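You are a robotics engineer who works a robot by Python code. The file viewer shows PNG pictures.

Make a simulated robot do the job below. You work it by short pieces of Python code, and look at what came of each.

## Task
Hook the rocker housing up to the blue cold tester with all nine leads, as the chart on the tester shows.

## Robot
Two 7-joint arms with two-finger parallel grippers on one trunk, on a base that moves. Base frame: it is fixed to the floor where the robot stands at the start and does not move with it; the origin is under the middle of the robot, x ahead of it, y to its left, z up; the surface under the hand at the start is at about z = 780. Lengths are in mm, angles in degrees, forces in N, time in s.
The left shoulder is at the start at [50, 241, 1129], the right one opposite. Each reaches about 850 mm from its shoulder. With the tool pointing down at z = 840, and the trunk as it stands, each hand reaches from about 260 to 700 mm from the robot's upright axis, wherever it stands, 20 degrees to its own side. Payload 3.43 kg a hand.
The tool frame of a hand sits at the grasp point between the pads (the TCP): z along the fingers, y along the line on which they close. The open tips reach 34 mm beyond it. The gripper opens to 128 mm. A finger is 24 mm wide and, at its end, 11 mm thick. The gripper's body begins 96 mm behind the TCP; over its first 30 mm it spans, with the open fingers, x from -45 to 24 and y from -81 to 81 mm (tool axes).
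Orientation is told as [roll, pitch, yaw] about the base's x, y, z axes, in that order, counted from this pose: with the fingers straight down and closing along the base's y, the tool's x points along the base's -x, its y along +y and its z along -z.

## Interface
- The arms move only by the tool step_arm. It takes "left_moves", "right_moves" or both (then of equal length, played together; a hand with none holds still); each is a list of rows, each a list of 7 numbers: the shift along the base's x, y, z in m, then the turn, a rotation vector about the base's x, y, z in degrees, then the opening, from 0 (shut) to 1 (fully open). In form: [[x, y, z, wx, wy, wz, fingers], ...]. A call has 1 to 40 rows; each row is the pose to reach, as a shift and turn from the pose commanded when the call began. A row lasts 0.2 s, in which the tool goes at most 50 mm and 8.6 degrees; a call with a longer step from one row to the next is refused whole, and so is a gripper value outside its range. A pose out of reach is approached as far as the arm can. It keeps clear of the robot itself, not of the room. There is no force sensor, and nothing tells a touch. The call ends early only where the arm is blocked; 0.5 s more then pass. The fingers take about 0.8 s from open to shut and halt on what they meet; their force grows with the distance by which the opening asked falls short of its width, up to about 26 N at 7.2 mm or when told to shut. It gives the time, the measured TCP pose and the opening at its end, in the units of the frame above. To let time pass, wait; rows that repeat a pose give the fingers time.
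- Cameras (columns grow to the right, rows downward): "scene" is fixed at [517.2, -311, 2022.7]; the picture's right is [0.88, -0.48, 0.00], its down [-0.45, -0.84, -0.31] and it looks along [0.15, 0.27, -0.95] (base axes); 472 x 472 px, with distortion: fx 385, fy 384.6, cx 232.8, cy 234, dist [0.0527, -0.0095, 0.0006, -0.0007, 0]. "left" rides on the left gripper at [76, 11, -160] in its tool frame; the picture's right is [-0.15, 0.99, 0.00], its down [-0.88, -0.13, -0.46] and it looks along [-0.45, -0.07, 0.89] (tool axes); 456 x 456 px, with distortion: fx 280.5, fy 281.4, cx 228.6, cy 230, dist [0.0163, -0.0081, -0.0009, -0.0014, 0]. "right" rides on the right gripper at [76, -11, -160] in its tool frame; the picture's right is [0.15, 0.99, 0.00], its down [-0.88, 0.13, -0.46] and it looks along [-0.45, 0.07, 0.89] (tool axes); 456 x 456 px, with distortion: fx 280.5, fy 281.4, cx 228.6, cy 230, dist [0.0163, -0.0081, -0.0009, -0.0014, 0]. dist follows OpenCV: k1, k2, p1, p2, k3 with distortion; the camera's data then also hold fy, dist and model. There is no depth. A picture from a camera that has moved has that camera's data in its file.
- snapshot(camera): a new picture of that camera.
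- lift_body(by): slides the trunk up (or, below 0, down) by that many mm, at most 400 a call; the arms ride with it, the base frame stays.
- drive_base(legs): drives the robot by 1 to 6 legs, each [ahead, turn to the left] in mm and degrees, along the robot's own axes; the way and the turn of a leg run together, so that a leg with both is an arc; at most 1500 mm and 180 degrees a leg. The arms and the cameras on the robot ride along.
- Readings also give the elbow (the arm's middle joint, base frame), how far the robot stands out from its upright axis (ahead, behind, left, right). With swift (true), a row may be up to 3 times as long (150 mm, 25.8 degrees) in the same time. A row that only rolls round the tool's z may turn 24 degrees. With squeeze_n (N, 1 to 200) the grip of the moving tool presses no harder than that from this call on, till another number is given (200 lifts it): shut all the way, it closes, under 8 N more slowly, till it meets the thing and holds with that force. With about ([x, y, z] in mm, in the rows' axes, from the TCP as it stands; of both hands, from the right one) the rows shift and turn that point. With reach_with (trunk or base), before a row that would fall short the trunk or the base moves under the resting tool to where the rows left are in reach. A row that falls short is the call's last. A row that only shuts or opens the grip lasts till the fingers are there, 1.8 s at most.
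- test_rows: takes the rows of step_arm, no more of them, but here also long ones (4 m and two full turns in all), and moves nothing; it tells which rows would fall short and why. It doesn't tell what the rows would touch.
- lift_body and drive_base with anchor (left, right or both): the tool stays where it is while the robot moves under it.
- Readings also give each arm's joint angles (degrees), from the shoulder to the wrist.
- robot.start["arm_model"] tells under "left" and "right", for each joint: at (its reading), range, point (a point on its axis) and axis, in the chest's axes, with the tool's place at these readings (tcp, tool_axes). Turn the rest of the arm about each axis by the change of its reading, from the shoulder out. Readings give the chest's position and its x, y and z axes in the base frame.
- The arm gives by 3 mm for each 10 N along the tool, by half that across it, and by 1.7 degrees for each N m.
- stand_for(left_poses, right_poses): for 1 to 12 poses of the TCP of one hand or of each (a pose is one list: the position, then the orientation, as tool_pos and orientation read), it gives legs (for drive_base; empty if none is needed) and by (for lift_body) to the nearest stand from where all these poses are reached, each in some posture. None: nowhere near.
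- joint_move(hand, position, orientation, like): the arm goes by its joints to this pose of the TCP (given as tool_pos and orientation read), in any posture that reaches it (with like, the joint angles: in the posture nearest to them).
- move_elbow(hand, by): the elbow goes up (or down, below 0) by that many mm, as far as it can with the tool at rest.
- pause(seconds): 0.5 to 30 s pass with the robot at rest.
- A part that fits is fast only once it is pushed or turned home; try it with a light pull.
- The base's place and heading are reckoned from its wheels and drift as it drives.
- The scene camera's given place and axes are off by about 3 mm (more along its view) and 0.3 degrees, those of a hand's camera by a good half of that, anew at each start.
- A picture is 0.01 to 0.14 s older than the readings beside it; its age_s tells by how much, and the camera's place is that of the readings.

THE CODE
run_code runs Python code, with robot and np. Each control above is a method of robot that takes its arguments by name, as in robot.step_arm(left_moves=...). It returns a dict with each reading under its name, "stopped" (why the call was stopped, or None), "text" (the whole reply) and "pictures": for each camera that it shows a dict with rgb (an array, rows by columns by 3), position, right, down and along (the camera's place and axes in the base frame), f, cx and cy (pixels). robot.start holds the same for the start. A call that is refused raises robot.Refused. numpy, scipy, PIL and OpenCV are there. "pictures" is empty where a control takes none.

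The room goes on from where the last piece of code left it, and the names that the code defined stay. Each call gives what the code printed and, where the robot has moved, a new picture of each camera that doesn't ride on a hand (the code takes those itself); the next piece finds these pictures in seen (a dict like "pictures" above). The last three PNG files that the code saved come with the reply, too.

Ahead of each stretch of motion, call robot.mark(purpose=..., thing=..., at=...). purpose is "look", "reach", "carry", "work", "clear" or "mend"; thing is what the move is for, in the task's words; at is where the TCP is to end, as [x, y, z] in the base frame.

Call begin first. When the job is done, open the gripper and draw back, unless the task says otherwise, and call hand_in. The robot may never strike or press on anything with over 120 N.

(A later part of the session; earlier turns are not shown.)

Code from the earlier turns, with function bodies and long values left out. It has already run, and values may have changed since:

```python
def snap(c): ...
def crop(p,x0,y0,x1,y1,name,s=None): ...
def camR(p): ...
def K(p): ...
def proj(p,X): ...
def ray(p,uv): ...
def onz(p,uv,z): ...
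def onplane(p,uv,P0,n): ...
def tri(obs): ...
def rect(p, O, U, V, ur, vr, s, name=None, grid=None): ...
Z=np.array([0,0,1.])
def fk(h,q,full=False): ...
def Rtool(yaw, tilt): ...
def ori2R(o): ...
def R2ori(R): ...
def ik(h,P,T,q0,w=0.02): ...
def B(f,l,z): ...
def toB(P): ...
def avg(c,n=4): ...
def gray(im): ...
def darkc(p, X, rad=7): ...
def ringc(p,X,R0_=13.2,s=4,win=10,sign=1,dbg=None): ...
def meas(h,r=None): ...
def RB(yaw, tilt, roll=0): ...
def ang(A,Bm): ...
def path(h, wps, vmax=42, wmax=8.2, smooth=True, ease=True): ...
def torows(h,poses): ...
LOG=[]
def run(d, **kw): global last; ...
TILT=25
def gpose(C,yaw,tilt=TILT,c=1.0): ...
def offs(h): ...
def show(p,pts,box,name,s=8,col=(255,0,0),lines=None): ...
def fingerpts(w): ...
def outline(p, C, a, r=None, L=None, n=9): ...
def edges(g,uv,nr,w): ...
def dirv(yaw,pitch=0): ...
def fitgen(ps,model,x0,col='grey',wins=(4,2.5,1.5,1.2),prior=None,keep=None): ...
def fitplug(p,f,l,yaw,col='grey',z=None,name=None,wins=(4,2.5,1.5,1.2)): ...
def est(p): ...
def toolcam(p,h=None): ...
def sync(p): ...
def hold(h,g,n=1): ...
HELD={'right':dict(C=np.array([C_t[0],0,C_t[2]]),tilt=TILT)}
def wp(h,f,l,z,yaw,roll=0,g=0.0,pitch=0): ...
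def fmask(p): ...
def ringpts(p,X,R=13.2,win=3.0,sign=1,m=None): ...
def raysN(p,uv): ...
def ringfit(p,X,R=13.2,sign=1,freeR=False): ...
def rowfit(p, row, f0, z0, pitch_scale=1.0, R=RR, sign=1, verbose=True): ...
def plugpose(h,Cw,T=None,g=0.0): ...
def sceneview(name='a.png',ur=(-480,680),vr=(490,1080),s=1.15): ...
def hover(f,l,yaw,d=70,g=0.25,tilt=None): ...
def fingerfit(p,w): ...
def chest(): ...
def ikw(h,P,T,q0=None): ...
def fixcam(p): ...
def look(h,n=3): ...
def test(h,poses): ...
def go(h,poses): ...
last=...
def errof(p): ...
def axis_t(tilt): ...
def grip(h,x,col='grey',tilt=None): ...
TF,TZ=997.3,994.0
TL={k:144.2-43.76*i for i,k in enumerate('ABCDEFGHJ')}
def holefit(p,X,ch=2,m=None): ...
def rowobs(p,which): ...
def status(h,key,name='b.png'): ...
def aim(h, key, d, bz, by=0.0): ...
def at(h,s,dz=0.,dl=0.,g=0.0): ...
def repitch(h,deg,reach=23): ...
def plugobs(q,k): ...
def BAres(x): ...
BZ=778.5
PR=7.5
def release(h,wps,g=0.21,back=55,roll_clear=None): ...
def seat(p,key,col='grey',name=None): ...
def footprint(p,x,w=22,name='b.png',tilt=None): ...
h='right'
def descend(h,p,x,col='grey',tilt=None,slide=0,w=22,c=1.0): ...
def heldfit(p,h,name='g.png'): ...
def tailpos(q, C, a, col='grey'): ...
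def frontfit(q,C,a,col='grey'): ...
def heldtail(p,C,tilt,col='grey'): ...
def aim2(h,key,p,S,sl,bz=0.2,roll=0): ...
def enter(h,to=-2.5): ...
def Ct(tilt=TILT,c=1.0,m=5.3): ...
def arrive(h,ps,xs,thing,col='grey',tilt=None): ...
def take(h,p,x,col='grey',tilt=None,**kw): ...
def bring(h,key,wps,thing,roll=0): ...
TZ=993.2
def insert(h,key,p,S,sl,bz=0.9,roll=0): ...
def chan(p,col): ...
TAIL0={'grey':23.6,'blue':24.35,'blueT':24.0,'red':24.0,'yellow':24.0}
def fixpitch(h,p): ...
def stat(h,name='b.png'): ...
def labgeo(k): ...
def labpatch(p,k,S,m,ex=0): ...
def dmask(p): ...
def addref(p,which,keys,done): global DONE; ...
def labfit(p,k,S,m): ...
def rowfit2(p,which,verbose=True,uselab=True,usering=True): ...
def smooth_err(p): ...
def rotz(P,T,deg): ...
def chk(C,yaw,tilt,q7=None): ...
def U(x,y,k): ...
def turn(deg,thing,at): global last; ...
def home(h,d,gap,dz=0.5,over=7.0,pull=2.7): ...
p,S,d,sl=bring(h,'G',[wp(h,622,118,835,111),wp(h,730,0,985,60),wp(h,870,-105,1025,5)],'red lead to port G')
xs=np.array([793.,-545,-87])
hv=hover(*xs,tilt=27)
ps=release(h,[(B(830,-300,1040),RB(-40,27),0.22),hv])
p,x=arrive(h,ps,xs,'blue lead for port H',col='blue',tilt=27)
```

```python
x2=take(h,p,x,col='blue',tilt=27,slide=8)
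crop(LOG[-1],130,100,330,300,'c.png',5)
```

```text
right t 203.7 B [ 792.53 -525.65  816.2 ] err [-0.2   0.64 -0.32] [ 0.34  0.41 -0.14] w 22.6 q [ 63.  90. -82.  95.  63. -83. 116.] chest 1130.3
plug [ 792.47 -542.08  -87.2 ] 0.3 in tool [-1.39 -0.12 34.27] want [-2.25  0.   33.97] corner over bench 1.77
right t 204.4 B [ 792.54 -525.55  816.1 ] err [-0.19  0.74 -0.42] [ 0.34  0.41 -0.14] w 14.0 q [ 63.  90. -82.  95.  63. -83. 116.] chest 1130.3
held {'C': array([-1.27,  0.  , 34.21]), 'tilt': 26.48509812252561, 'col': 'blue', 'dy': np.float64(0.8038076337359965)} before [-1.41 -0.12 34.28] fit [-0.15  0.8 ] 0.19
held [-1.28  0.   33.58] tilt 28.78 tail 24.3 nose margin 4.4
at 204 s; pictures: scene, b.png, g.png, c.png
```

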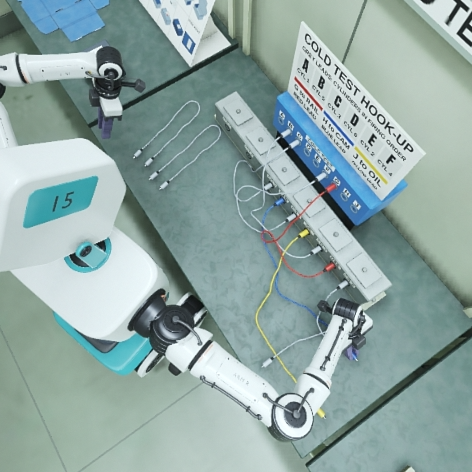

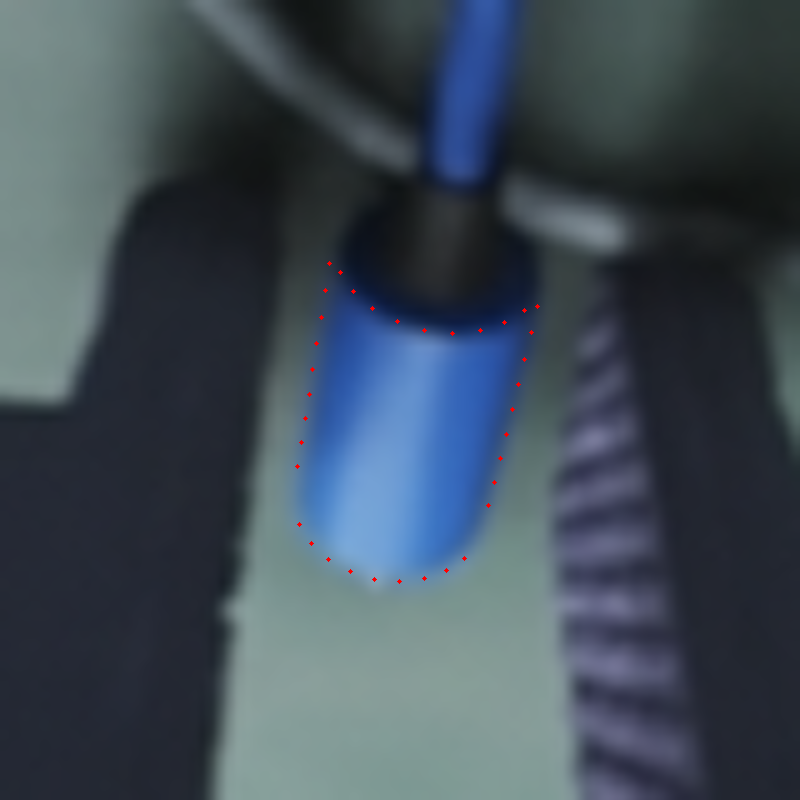

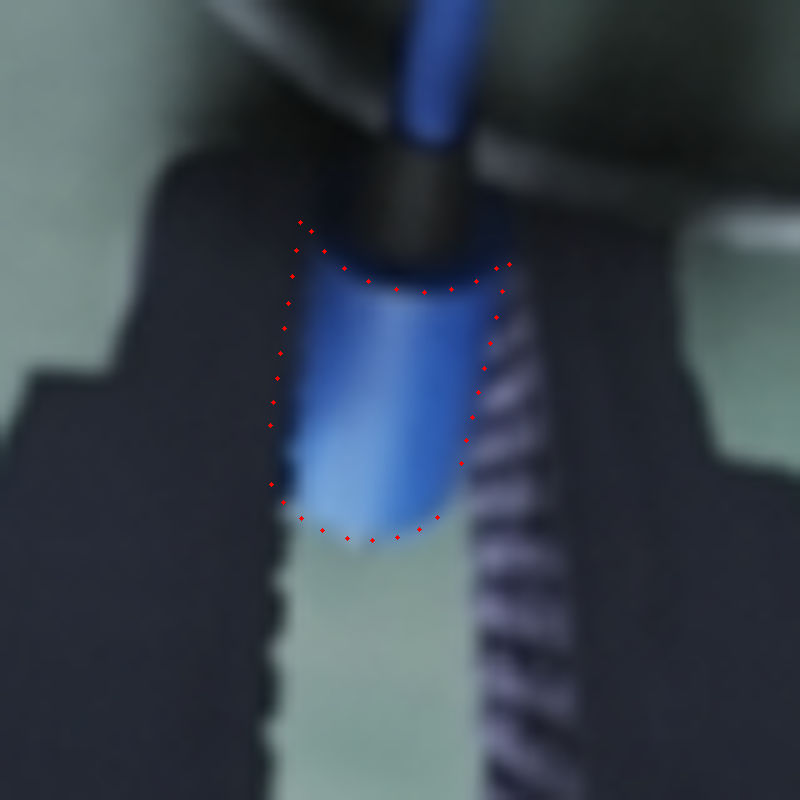

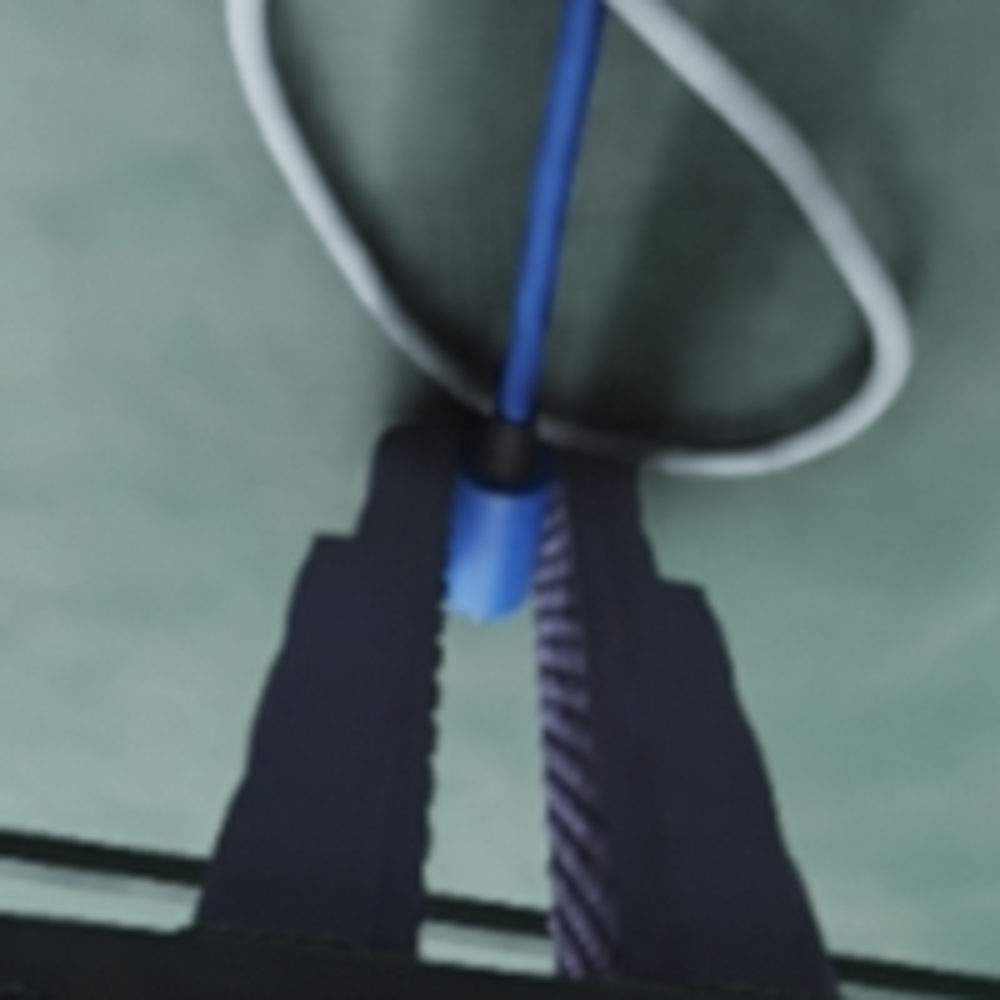

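```python
ps=path(h,[wp(h,788,-535,835,-85),wp(h,770,-400,960,-55),wp(h,830,-200,1025,-8)])
robot.mark(purpose='carry',thing='blue lead to port H',at=[float(v) for v in wp(h,TF-14,TL['H'],TZ,0)[0]])
go(h,ps)
p=look(h,1);crop(p,0,0,456,456,'a.png',2);Sq=sceneview('b.png')
```

```text
right t 207.4 B [ 811.44 -197.3  1052.2 ] err [-1.44  0.3  -1.62] [-0.17  0.09 -0.1 ] w 13.8 q [  90.   66.  -63.  123.   76. -108.   76.] chest 1130.2
at 207 s; pictures: scene, a.png, b.png
```

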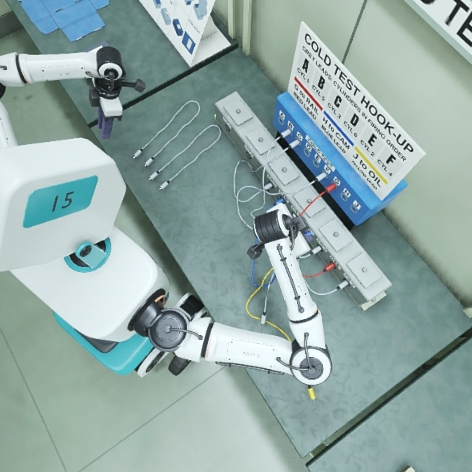

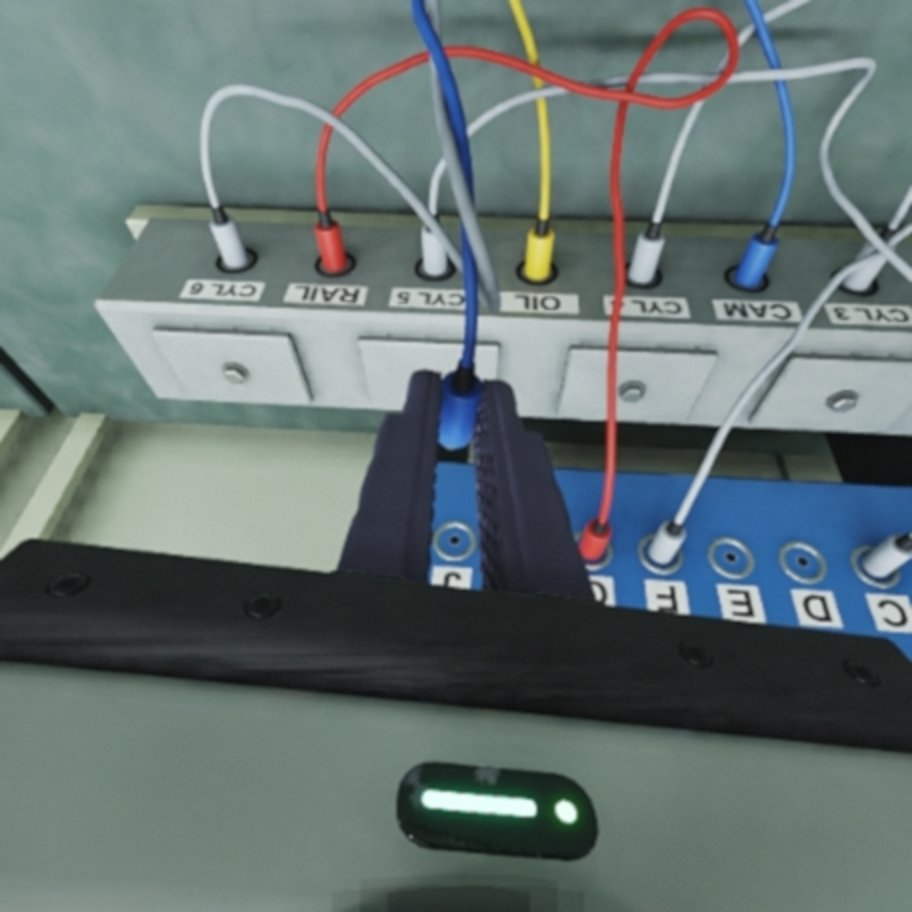

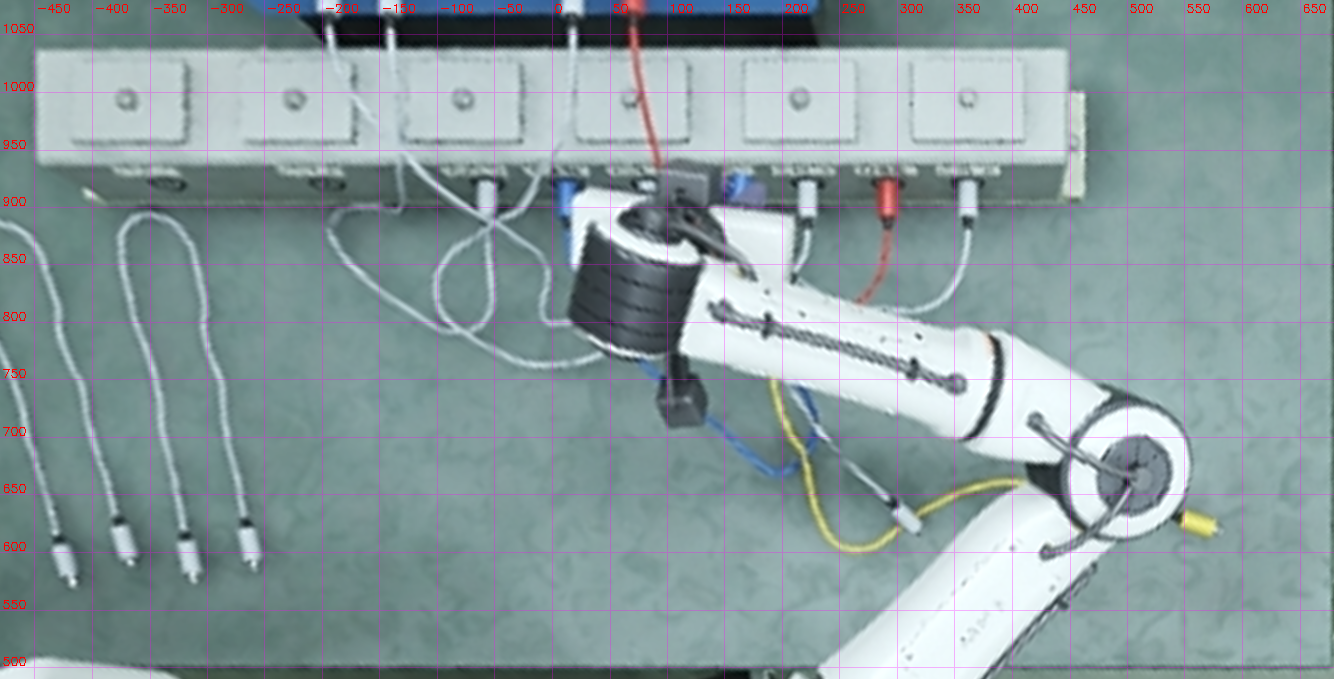

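```python
q=look(h);fixpitch(h,q)
HELD[h]['col']='blueT'
tl0,C0=HELD[h]['tilt'],HELD[h]['C'].copy()
ps=path(h,[wp(h,TF-65,TL['H'],TZ+9,0),wp(h,TF-32,TL['H'],TZ+1.2,0)],vmax=35)
go(h,ps)
p,S,d,sl=status(h,'H','c.png');print('tail',heldtail(p,HELD[h]['C'],HELD[h]['tilt'],'blue'),heldtail(p,HELD[h]['C'],HELD[h]['tilt'],'blueT'))
crop(p,0,0,456,456,'a.png',2);Sq=sceneview('b.png')
```

```text
held [-1.63  0.   33.95] tilt 28.13 tail 24.35 nose margin 4.83
right t 209.1 B [ 946.52 -162.73 1022.8 ] err [-1.34 -0.61 -0.77] [-0.27  0.01 -0.04] w 13.8 q [ 88.  53. -69.  93.  67. -94.  53.] chest 1127.9
rowfit [ 0.11 -0.77  0.28 -0.03 -0.01] [('D', 0.04), ('E', 0.12), ('DL', 0.03), ('EL', 0.1), ('FL', 0.15)]
socket [ 998.41 -162.89  993.48] FACE-socket [-21.29   0.05   0.12] slip [0.19 0.59] err [-2.07 -0.59 -0.67] [-0.36  0.19  0.06]
tail 24.05 24.5
at 209 s; pictures: scene, c.png, a.png, b.png
```

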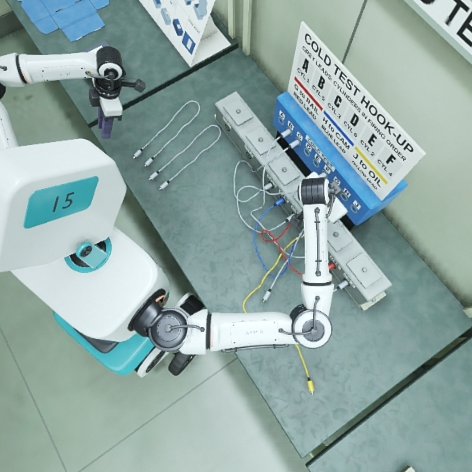

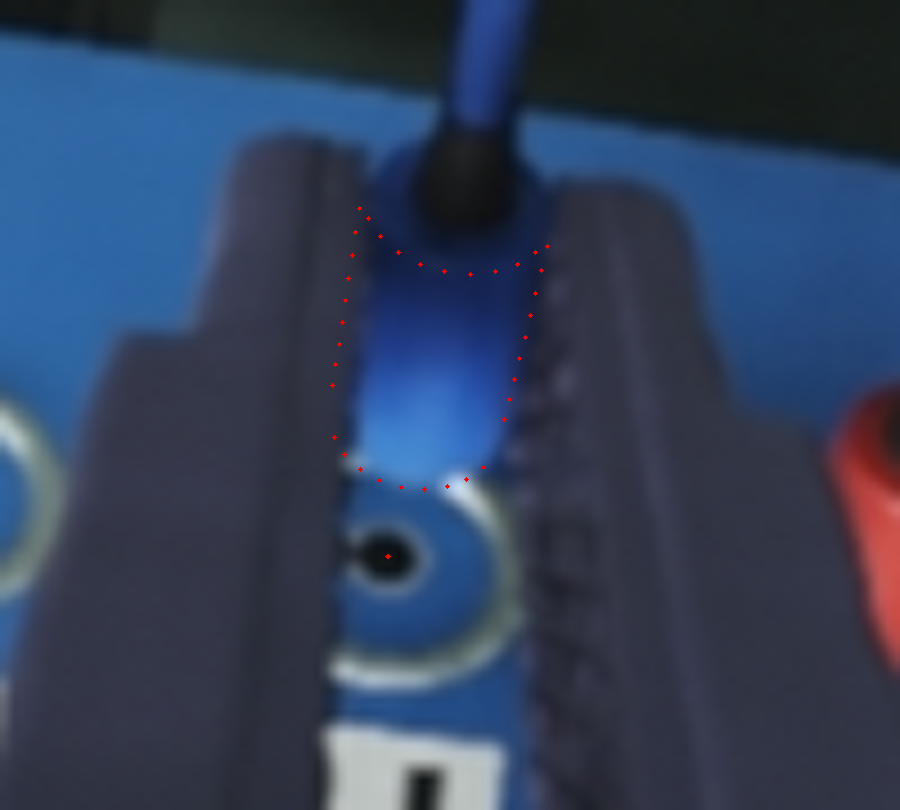

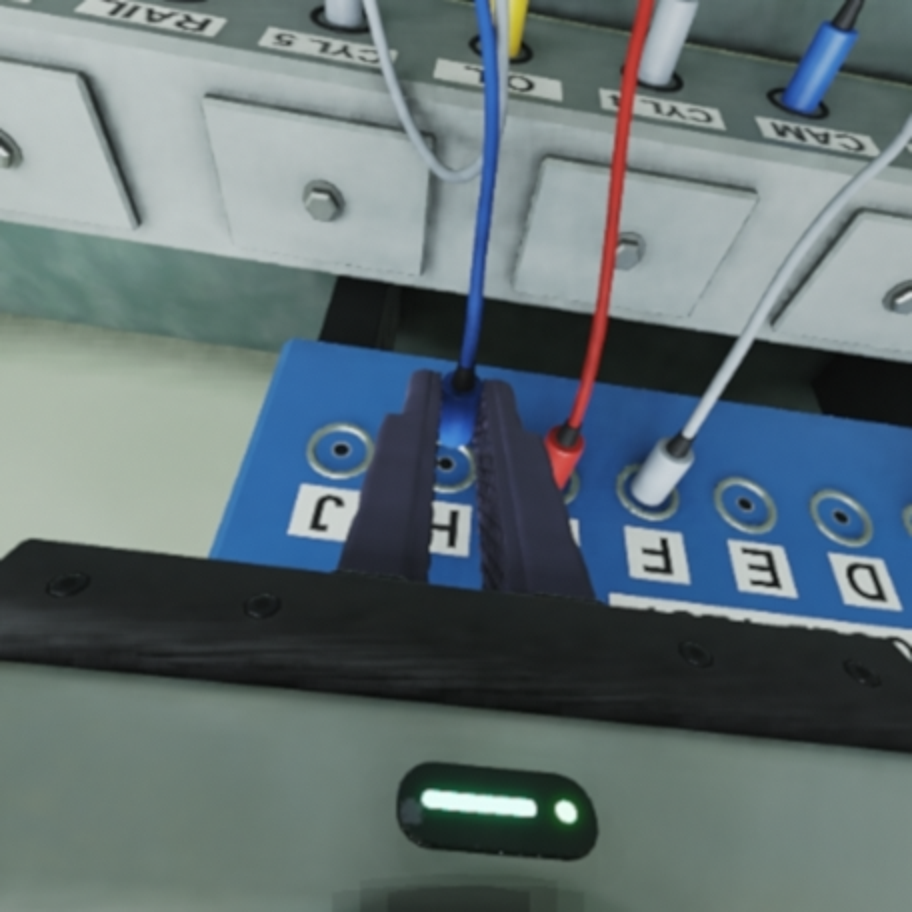

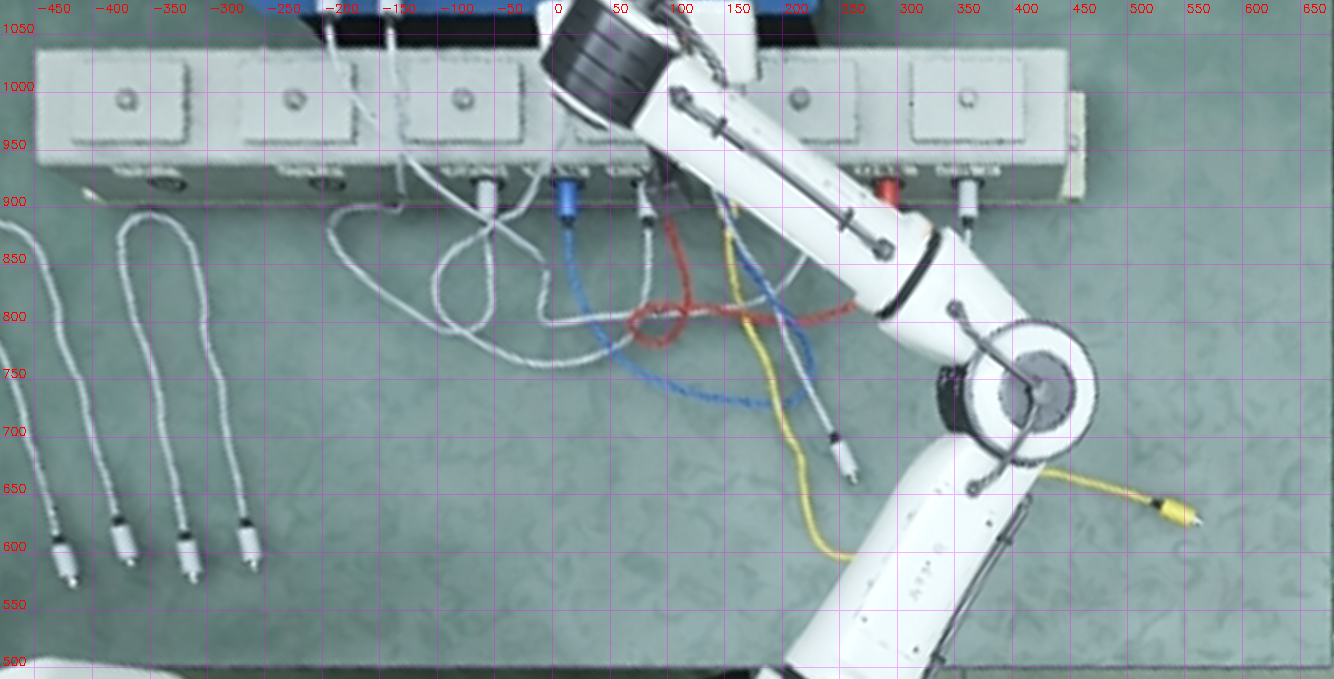

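```python
TAIL0['blueT']=24.5
sl[1]=0.6
p,d,gap,ok=insert(h,'H',p,S,sl,bz=0.5)
```

```text
aim d [-21.29   0.65   0.12]
right t 210.4 B [ 963.56 -162.   1022.4 ] err [-3.09  0.77 -1.55] [-0.35  0.9   0.06] w 13.8 q [ 89.  51. -69.  88.  66. -93.  50.] chest 1128.0
rowfit [ 0.41 -0.81 -0.29  0.01 -0.09] [('D', 0.14), ('E', 0.09), ('DL', 0.44), ('EL', 0.21), ('FL', 0.03)]
socket [ 998.71 -162.93  992.89] FACE-socket [-5.95 -0.82  0.54] slip [-0.53  0.73] err [-4.93 -0.73 -0.93] [-0.46  0.74 -0.08]
   gap by picture -5.84 pitch change -0.57
right t 211.9 B [ 968.6  -162.87 1022.  ] err [ 2.57 -0.1  -1.99] [-0.27  0.01 -0.04] w 13.8 q [ 89.  51. -69.  88.  66. -93.  50.] chest 1127.3
rowfit [ 0.38 -1.82 -0.9   0.07 -0.1 ] [('E', 0.1), ('EL', 0.08), ('FL', 0.18)]
socket [ 998.69 -163.94  992.28] FACE-socket [ 0.54 -0.24 -0.11] slip [-0.76  0.8 ] err [ 1.8  -1.16 -2.62] [-0.31  0.04 -0.17]
   gap by picture -0.35 pitch change -0.86
at 212 s; pictures: scene, b.png
```

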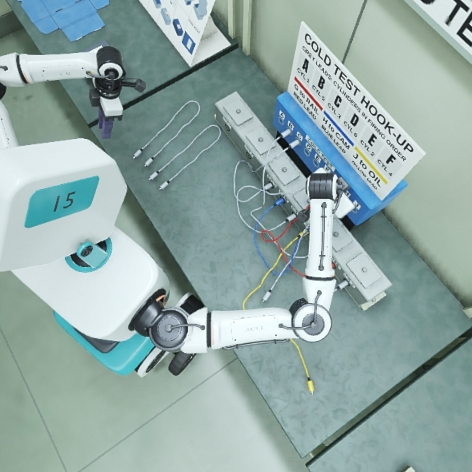

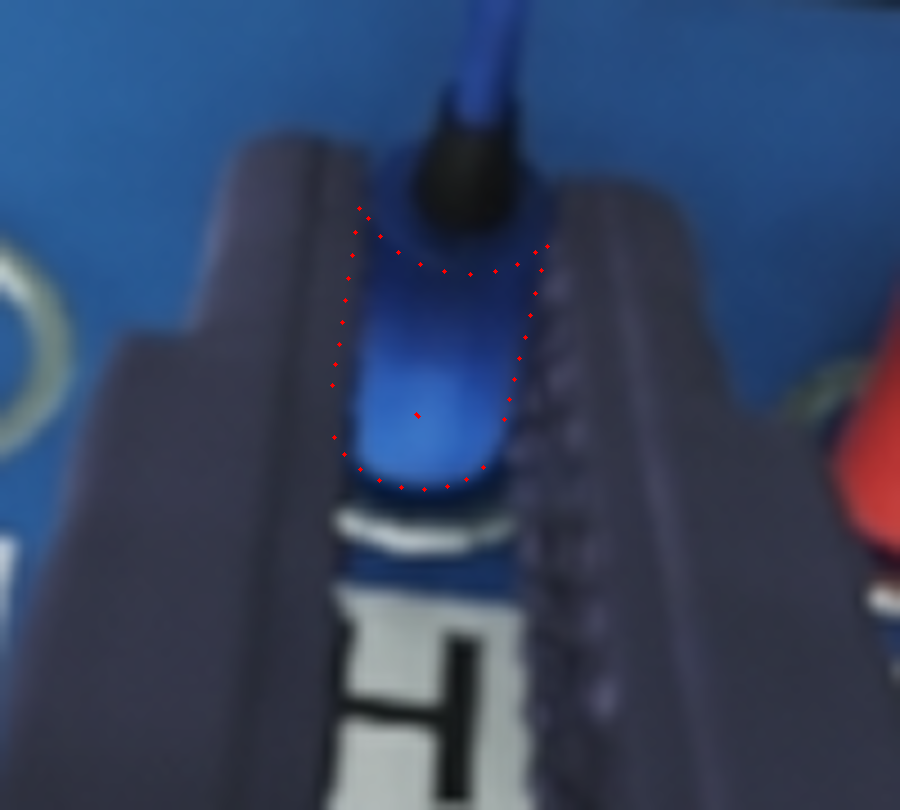

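```python
Sq=sceneview(None)
xs,e=fitplug(Sq,684,-252,203,wins=(2,1.5,1));print(xs,e)
hv=hover(*xs,tilt=27)
ps=release(h,[(B(790,-190,1050),RB(55,26),0.22),(B(720,-230,970),RB(140,26),0.22),hv])
p,x=arrive(h,ps,xs,'grey lead for port D',tilt=27)
```

```text
[ 680.2  -255.28  201.26] 0.2109589190608828
right t 212.7 B [ 965.99 -162.83 1023.7 ] err [-0.04 -0.06 -0.29] [-0.18  0.02 -0.09] w 26.8 q [ 88.  51. -69.  88.  66. -93.  50.] chest 1127.6
seat H (array([ 0.17, -0.03]), 0.14) err [-1.02 -0.51  0.62]
right t 218.6 B [ 725.33 -237.82  877.2 ] err [-0.72 -0.38 -0.41] [ 0.12 -0.05 -0.11] w 31.5 q [  76.   62.  -79.  100.   99. -111. -144.] chest 1132.9
plug [ 677.65 -256.06  200.9 ] 0.5 err [ 0.    0.6  -0.28]
at 219 s; pictures: scene, a.png, b.png, c.png
```

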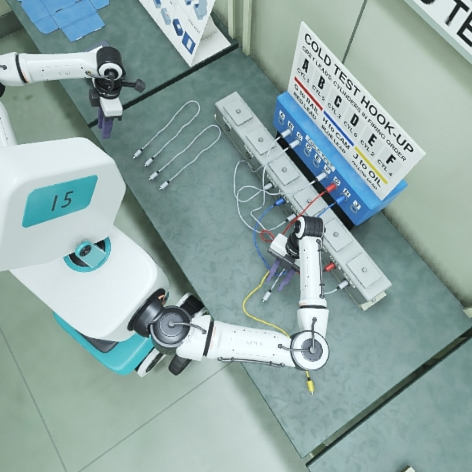

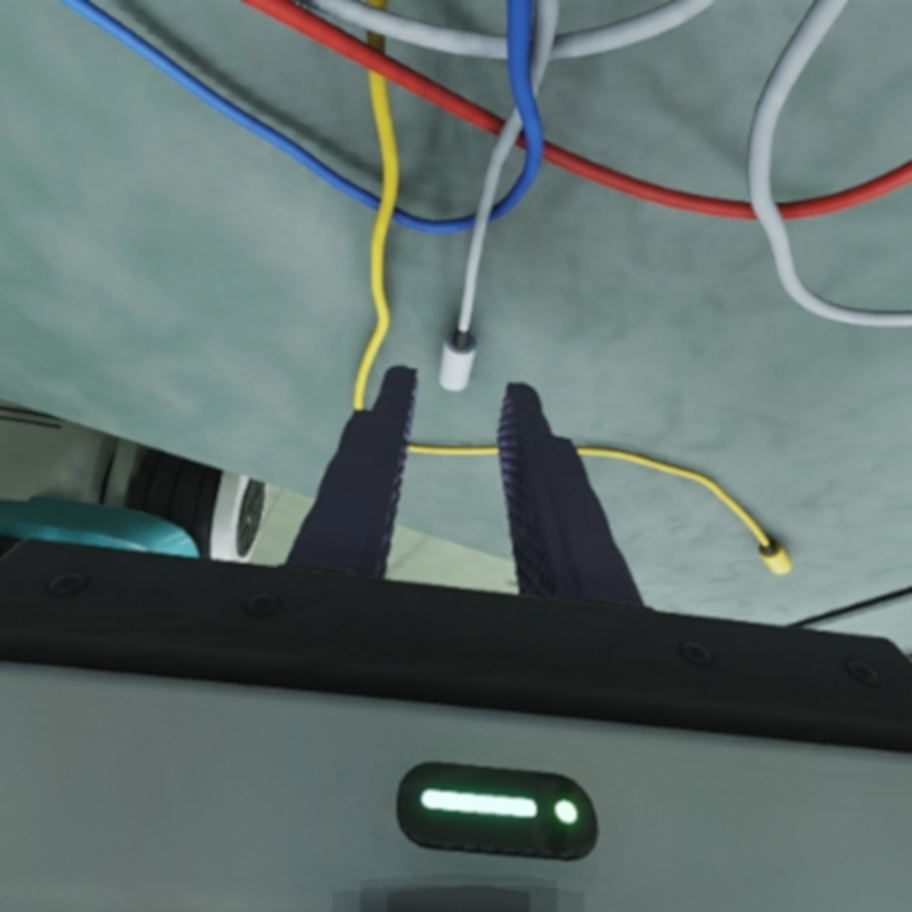

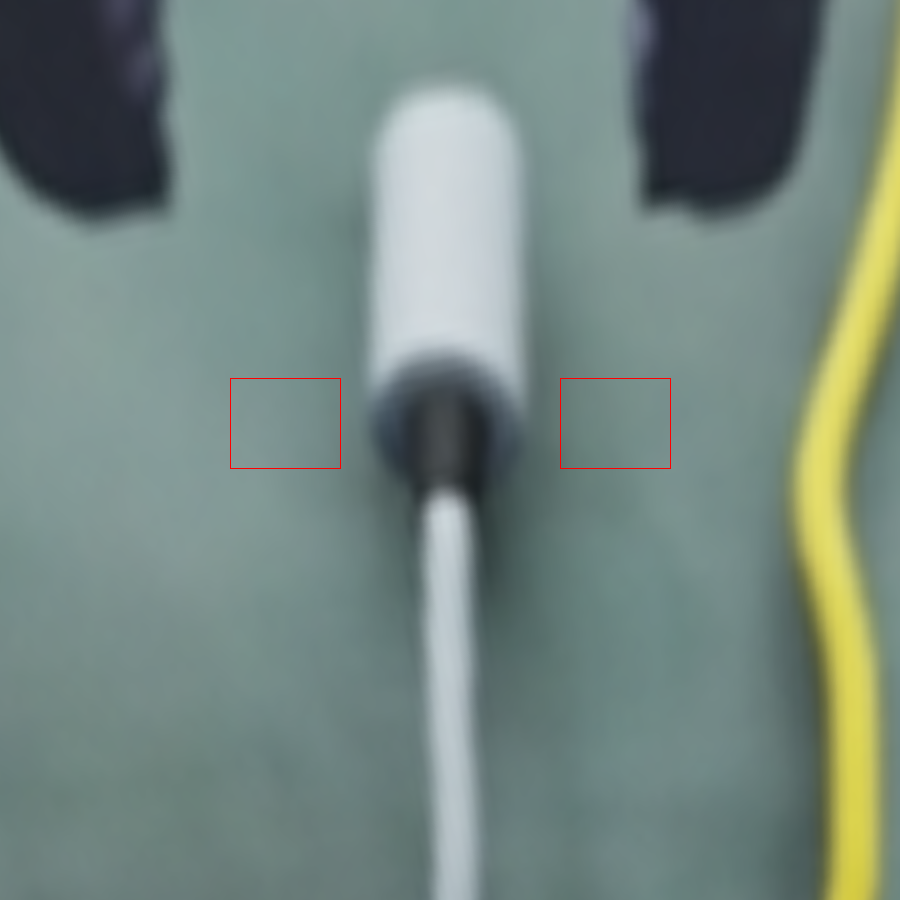

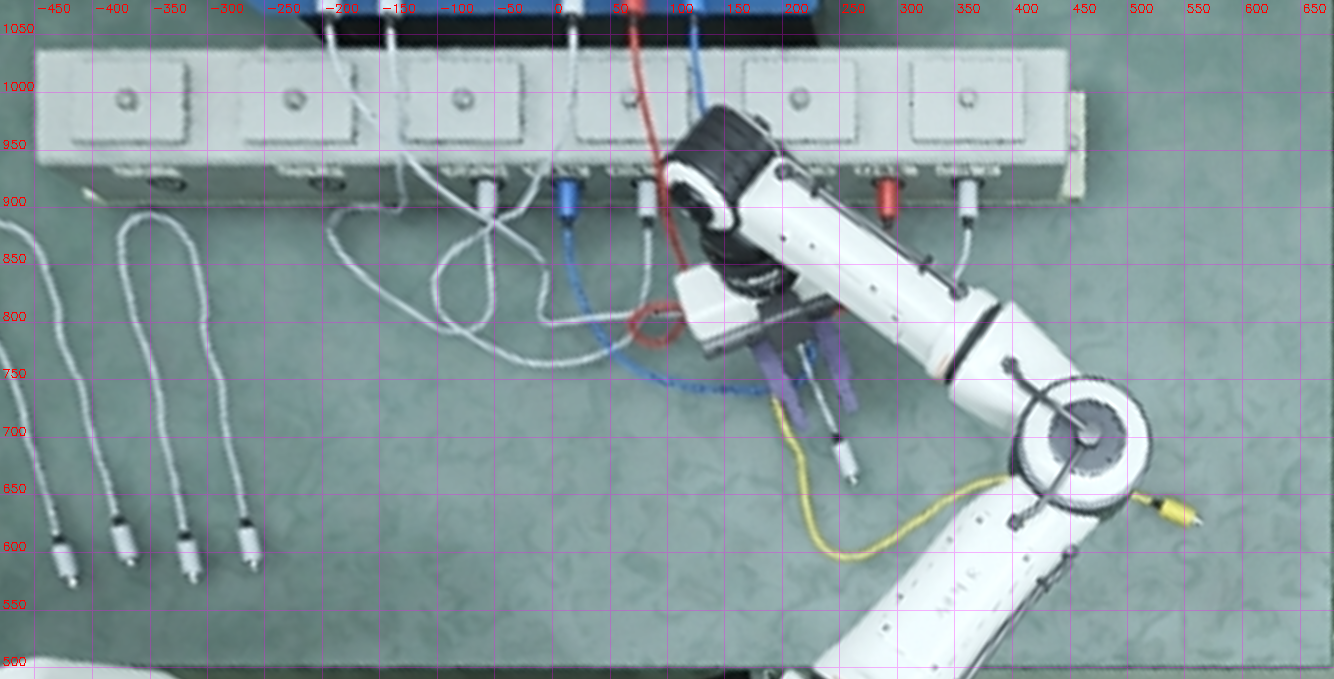

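```python
import inspect
print(TILT,TAIL0)
Sq=sceneview('a.png')
p=look('right');crop(p,0,0,456,456,'b.png',2)
footprint(p,x,name='c.png',tilt=27)
```

```text
25 {'grey': 23.6, 'blue': 24.35, 'blueT': 24.5, 'red': 24.2, 'yellow': 24.0}
at 219 s; pictures: a.png, b.png, c.png
```

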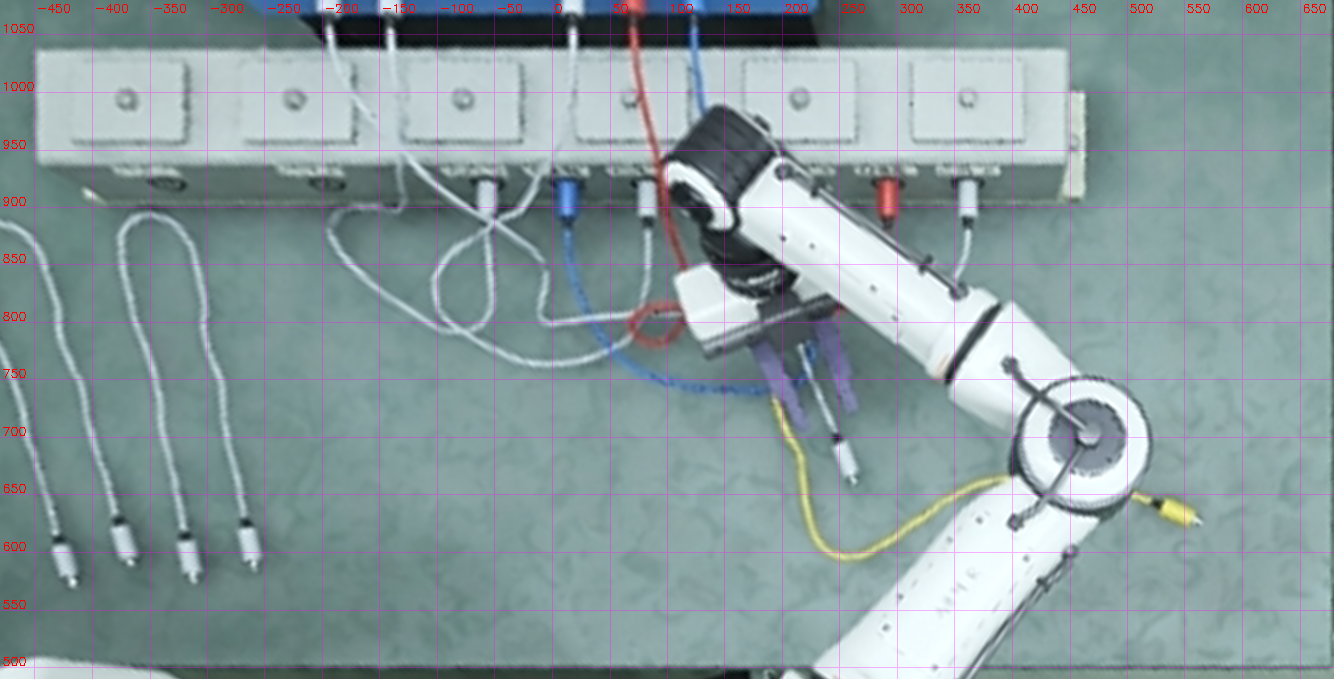

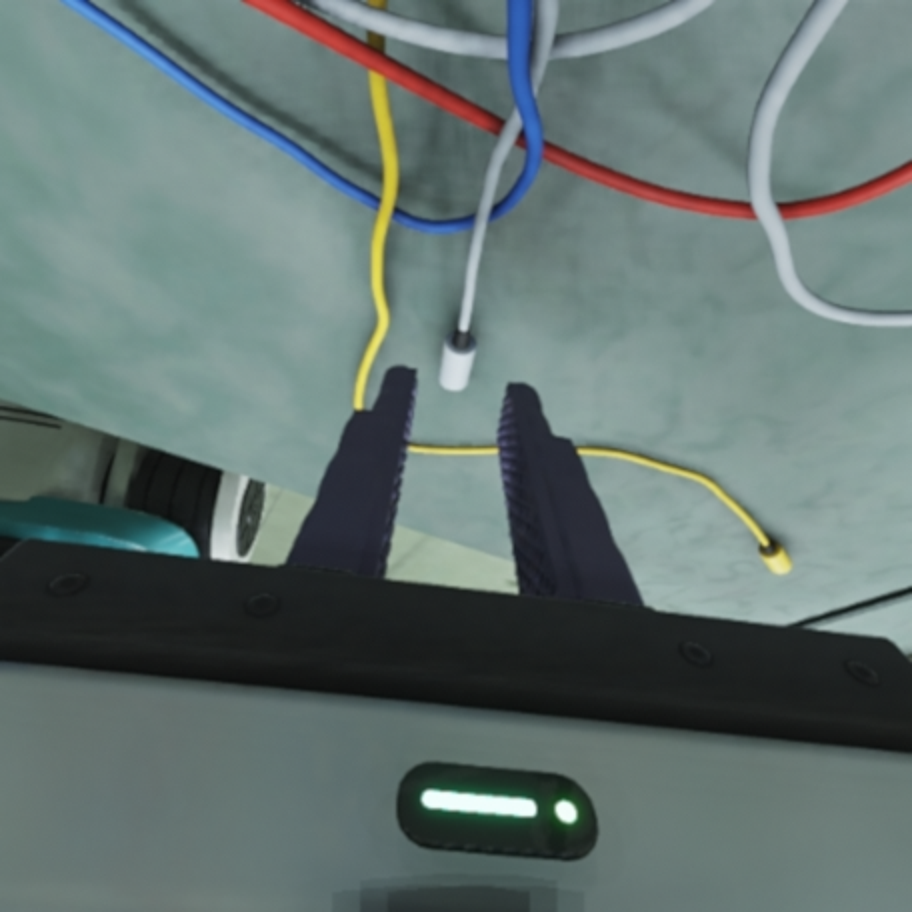

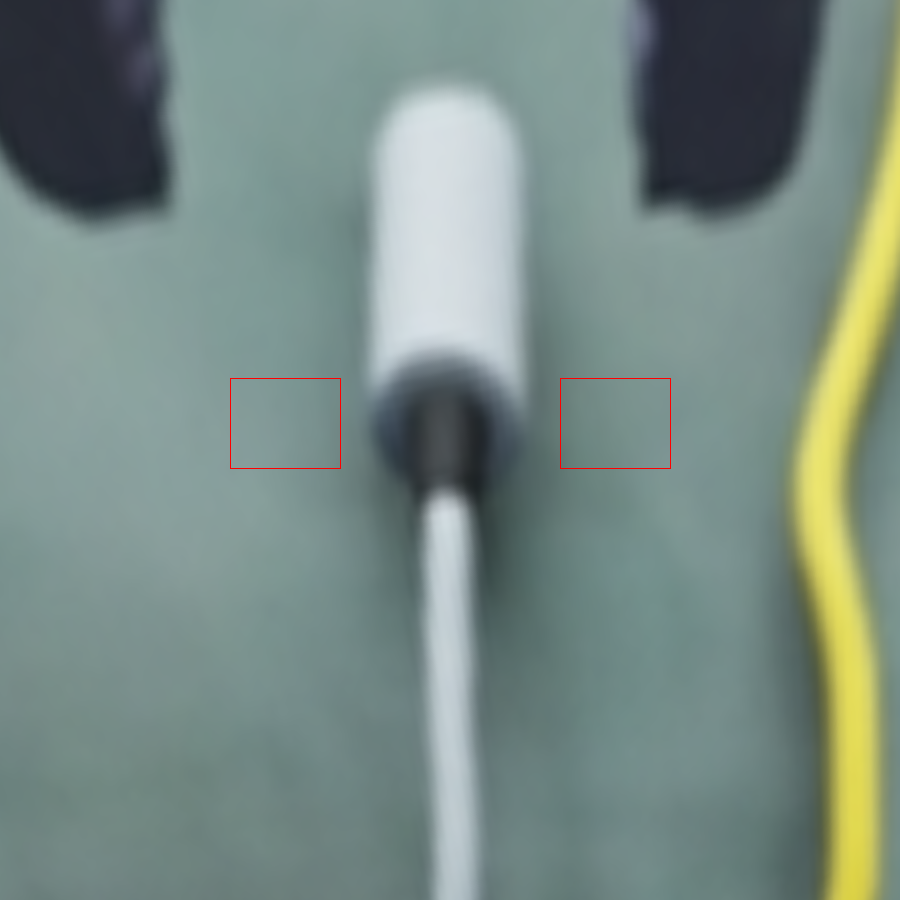

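```python
def mp(y):
    pit=np.radians(y[3]);a=dirv(y[2])*np.cos(pit)-Z*np.sin(pit)
    z=BZ+PR*np.cos(pit)+14*abs(np.sin(pit))
    return B(y[0],y[1],z),a
for p0 in (0,5,10,15):
    y,e,_=fitgen([p],mp,[*x,p0],'grey',wins=(3,2,1.5,1.2));print(y,e)
    y,e,_=fitgen([p,Sq],mp,[*x,p0],'grey',wins=(2,1.5,1.2));print('  both',y,e)
y,e,_=fitgen([p],mp,[*x,8],'grey',wins=(3,2,1.5,1.2))
uv,_,_=outline(p,*mp(y));c=uv.mean(0).astype(int);show(p,uv,(c[0]-40,c[1]-40,c[0]+40,c[1]+40),'a.png',10)
uv,_,_=outline(Sq,*mp(y));c=uv.mean(0).astype(int);show(Sq,uv,(c[0]-20,c[1]-20,c[0]+20,c[1]+20),'b.png',20)
```

```text
[ 679.56 -255.18  200.72    6.07] 0.20778078019263596
  both [ 679.98 -255.04  200.89    6.84] 0.24474490009717442
[ 679.55 -255.18  200.72    6.09] 0.21392644449621975
  both [ 679.99 -255.02  200.95    6.91] 0.24810455532579226
[ 679.55 -255.18  200.75    6.11] 0.2139973225293806
  both [ 679.99 -255.03  200.92    6.98] 0.24320868668731466
[ 679.58 -255.16  200.77    6.16] 0.21762382150747903
  both [ 680.14 -254.97  201.03    8.55] 0.34682769395562013
at 219 s; pictures: a.png, b.png
```

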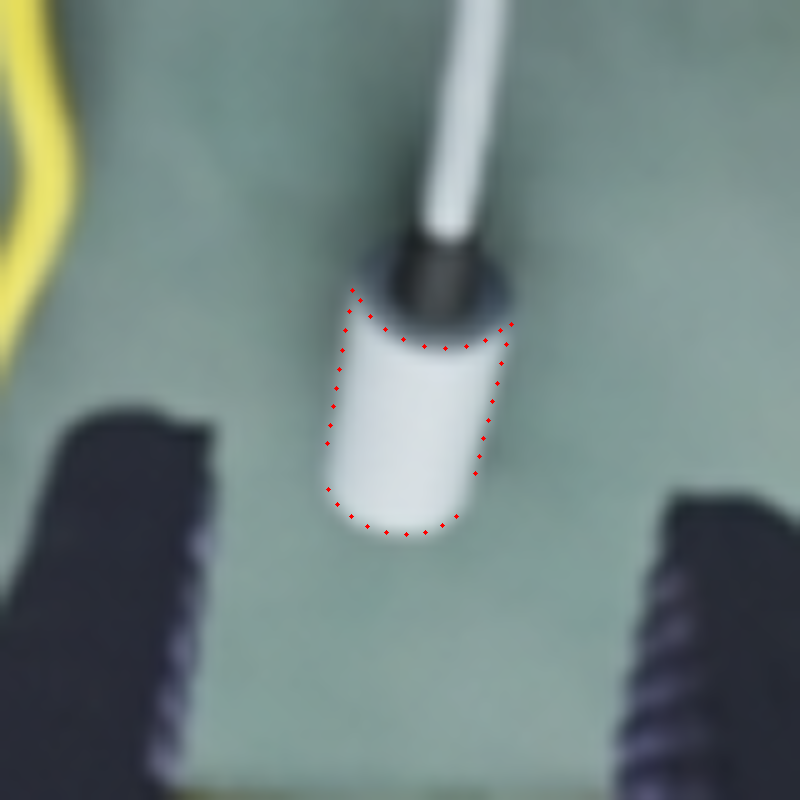

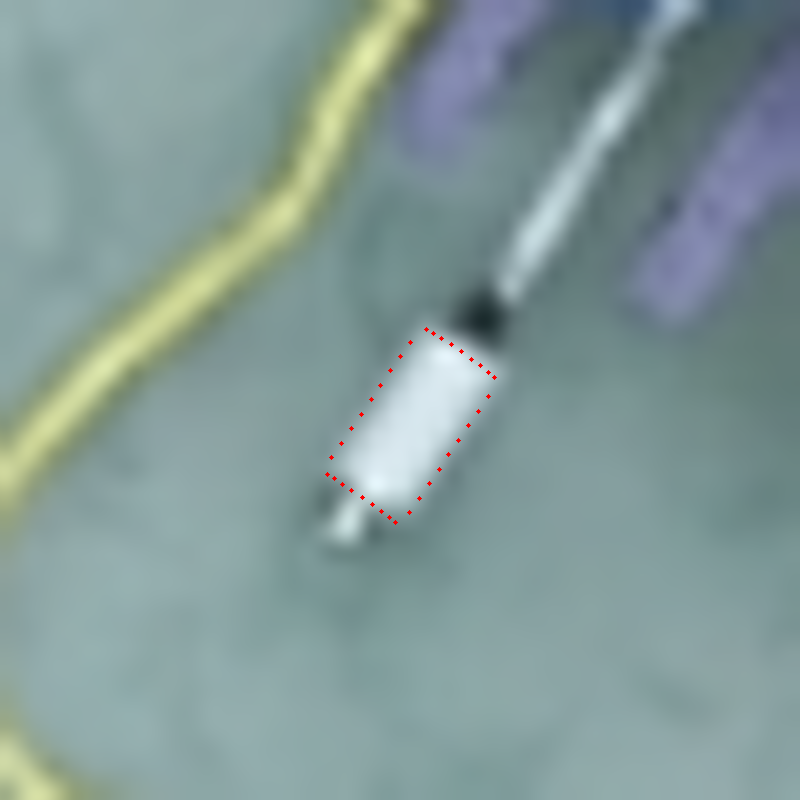

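```python
def fitp(p,y0,col='grey',name=None,wins=(3,2,1.5,1.2)):
    y,e,_=fitgen([p],mp,y0,col,wins=wins)
    if name:
        uv,_,_=outline(p,*mp(y));c=uv.mean(0).astype(int);show(p,uv,(c[0]-40,c[1]-40,c[0]+40,c[1]+40),name,10)
    return y,e
def descendp(h,p,y,col='grey',teff=27.5,w=22,c=0.7):
    es,m=smooth_err(p)
    q=dict(p);q['position']=p['position']-errof(p)+es
    y,e=fitp(q,y,col);C,a=mp(y)
    Tg=RB(y[2],teff-y[3]);Pg=C-Tg@Ct(teff,c)-m;g=w/128
    print(y,e,'corner over bench',(Pg+m+Tg@[12,0,34])[2]-BZ,'axis in tool',Tg.T@a,axis_t(teff))
    ps=[(P,T,g) for P,T,_ in path(h,[(Pg-Tg[:,2]*25,Tg,g),(Pg,Tg,g)],vmax=25)]
    robot.mark(purpose='reach',thing=col+' lead plug',at=[float(v) for v in Pg])
    go(h,ps)
    p=look(h);es,m=smooth_err(p);p['position']=p['position']-errof(p)+es
    P,T=est(p);y2,e=fitp(p,y,col,'b.png');C=T.T@(mp(y2)[0]-P)
    print('plug',y2,round(e,2),'in tool',C,'want',Ct(teff,c),'corner over bench',round((P+T@[12,0,34])[2]-BZ,2))
    crop(p,0,0,456,456,'a.png',2)
    return p,y2
h='right'
p,y2=descendp(h,p,[*x,6.0])
```

```text
[ 679.15 -255.53  200.75    6.05] 0.209646091037367 corner over bench 3.4990808119850954 axis in tool [-0.89 -0.    0.46] [-0.89  0.    0.46]
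right t 219.9 B [ 693.44 -249.22  818.3 ] err [ 0.24  1.45 -0.08] [ 0.32 -0.23 -0.12] w 21.7 q [  68.   70.  -81.  111.   92.  -98. -142.] chest 1132.9
plug [ 678.7  -255.24  200.98    6.87] 0.28 in tool [-2.95  0.5  34.05] want [-2.31  0.   33.78] corner over bench 3.76
at 220 s; pictures: scene, b.png, a.png
```

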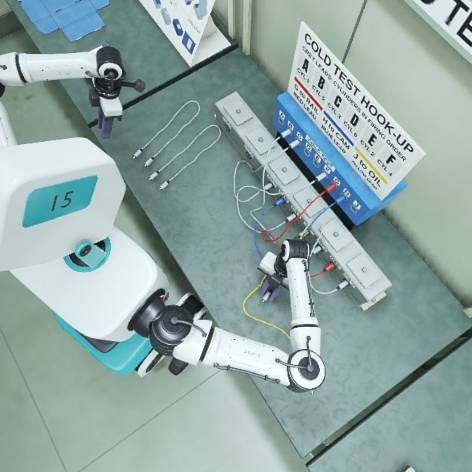

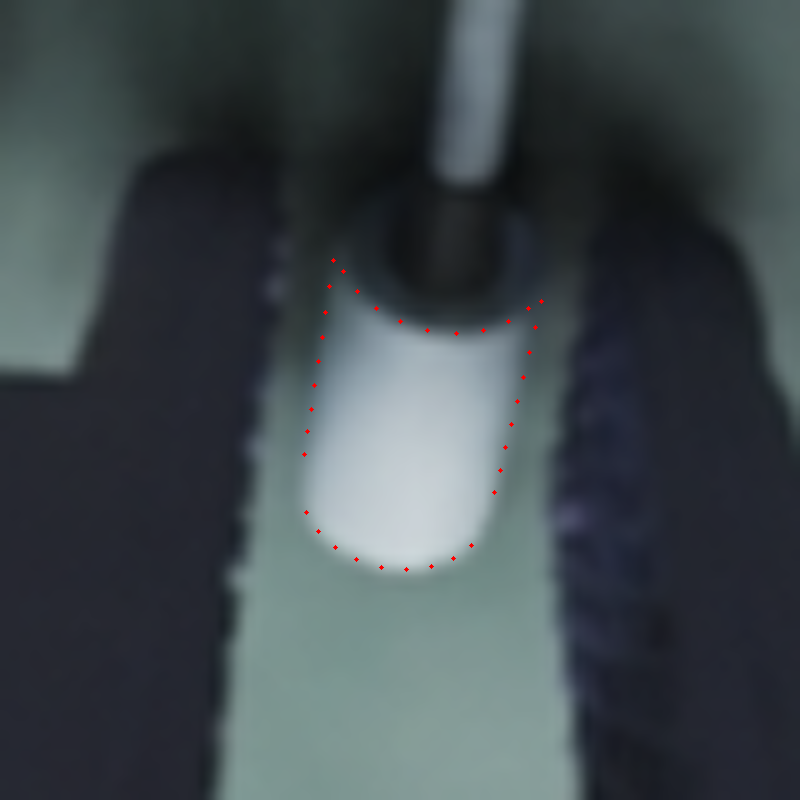

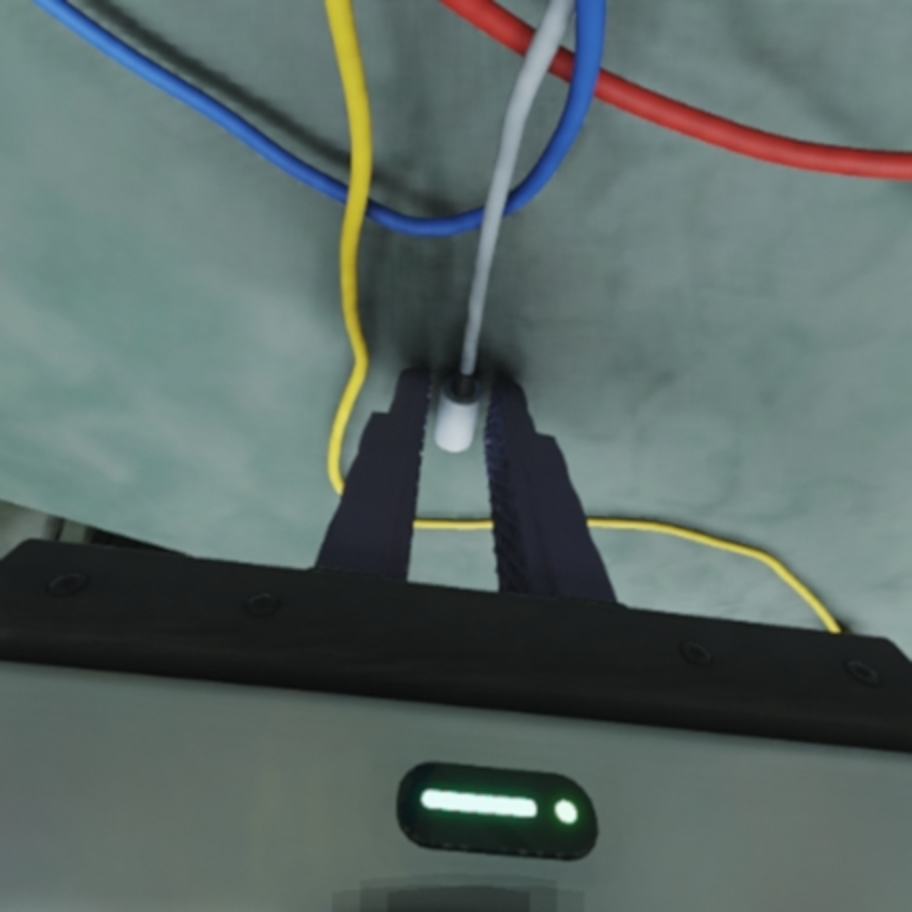

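```python
def gripp(h,p0,y,col='grey'):
    P0,T0=est(p0);Cw,aw=mp(y);C0=T0.T@(Cw-P0)
    run({h:hold(h,0.0)})
    p=look(h);P,T=est(p);a=T.T@aw;a[1]=0;a/=np.linalg.norm(a)
    q=toolcam(p);Cb=np.array([C0[0],0,C0[2]])
    xs,e,_=fitgen([q],lambda y:(Cb+a*y[0]+np.array([0,y[1],0]),a),[0,0],col,wins=(3,1.5,1.2),keep=lambda uv,k:(k==1)*1.0)
    C=Cb+a*xs[0]
    HELD[h]=dict(C=C,tilt=float(np.degrees(np.arctan2(a[2],-a[0]))),col=col,dy=xs[1])
    print('held',HELD[h],'before',C0,'fit',xs,round(e,2))
    uv,_,_=outline(q,C,a);show(p,uv,(190,170,270,250),'g.png',10)
    return p
pg=gripp(h,p,y2);fixpitch(h,pg);print(last['right_grip_width'])
Sq=sceneview('a.png',ur=(-250,450),vr=(600,1100),s=1.8)
```

```text
right t 220.6 B [ 693.44 -249.22  818.2 ] err [ 0.24  1.45 -0.18] [ 0.32 -0.23 -0.12] w 13.6 q [  68.   70.  -81.  111.   92.  -98. -142.] chest 1132.8
held {'C': array([-3.08,  0.  , 34.12]), 'tilt': 28.07632101093211, 'col': 'grey', 'dy': np.float64(0.4575981802001937)} before [-2.95  0.5  34.05] fit [0.15 0.46] 0.14
held [-3.15  0.   34.1 ] tilt 28.29 tail 23.65 nose margin 6.25
13.6
at 221 s; pictures: scene, g.png, a.png
```

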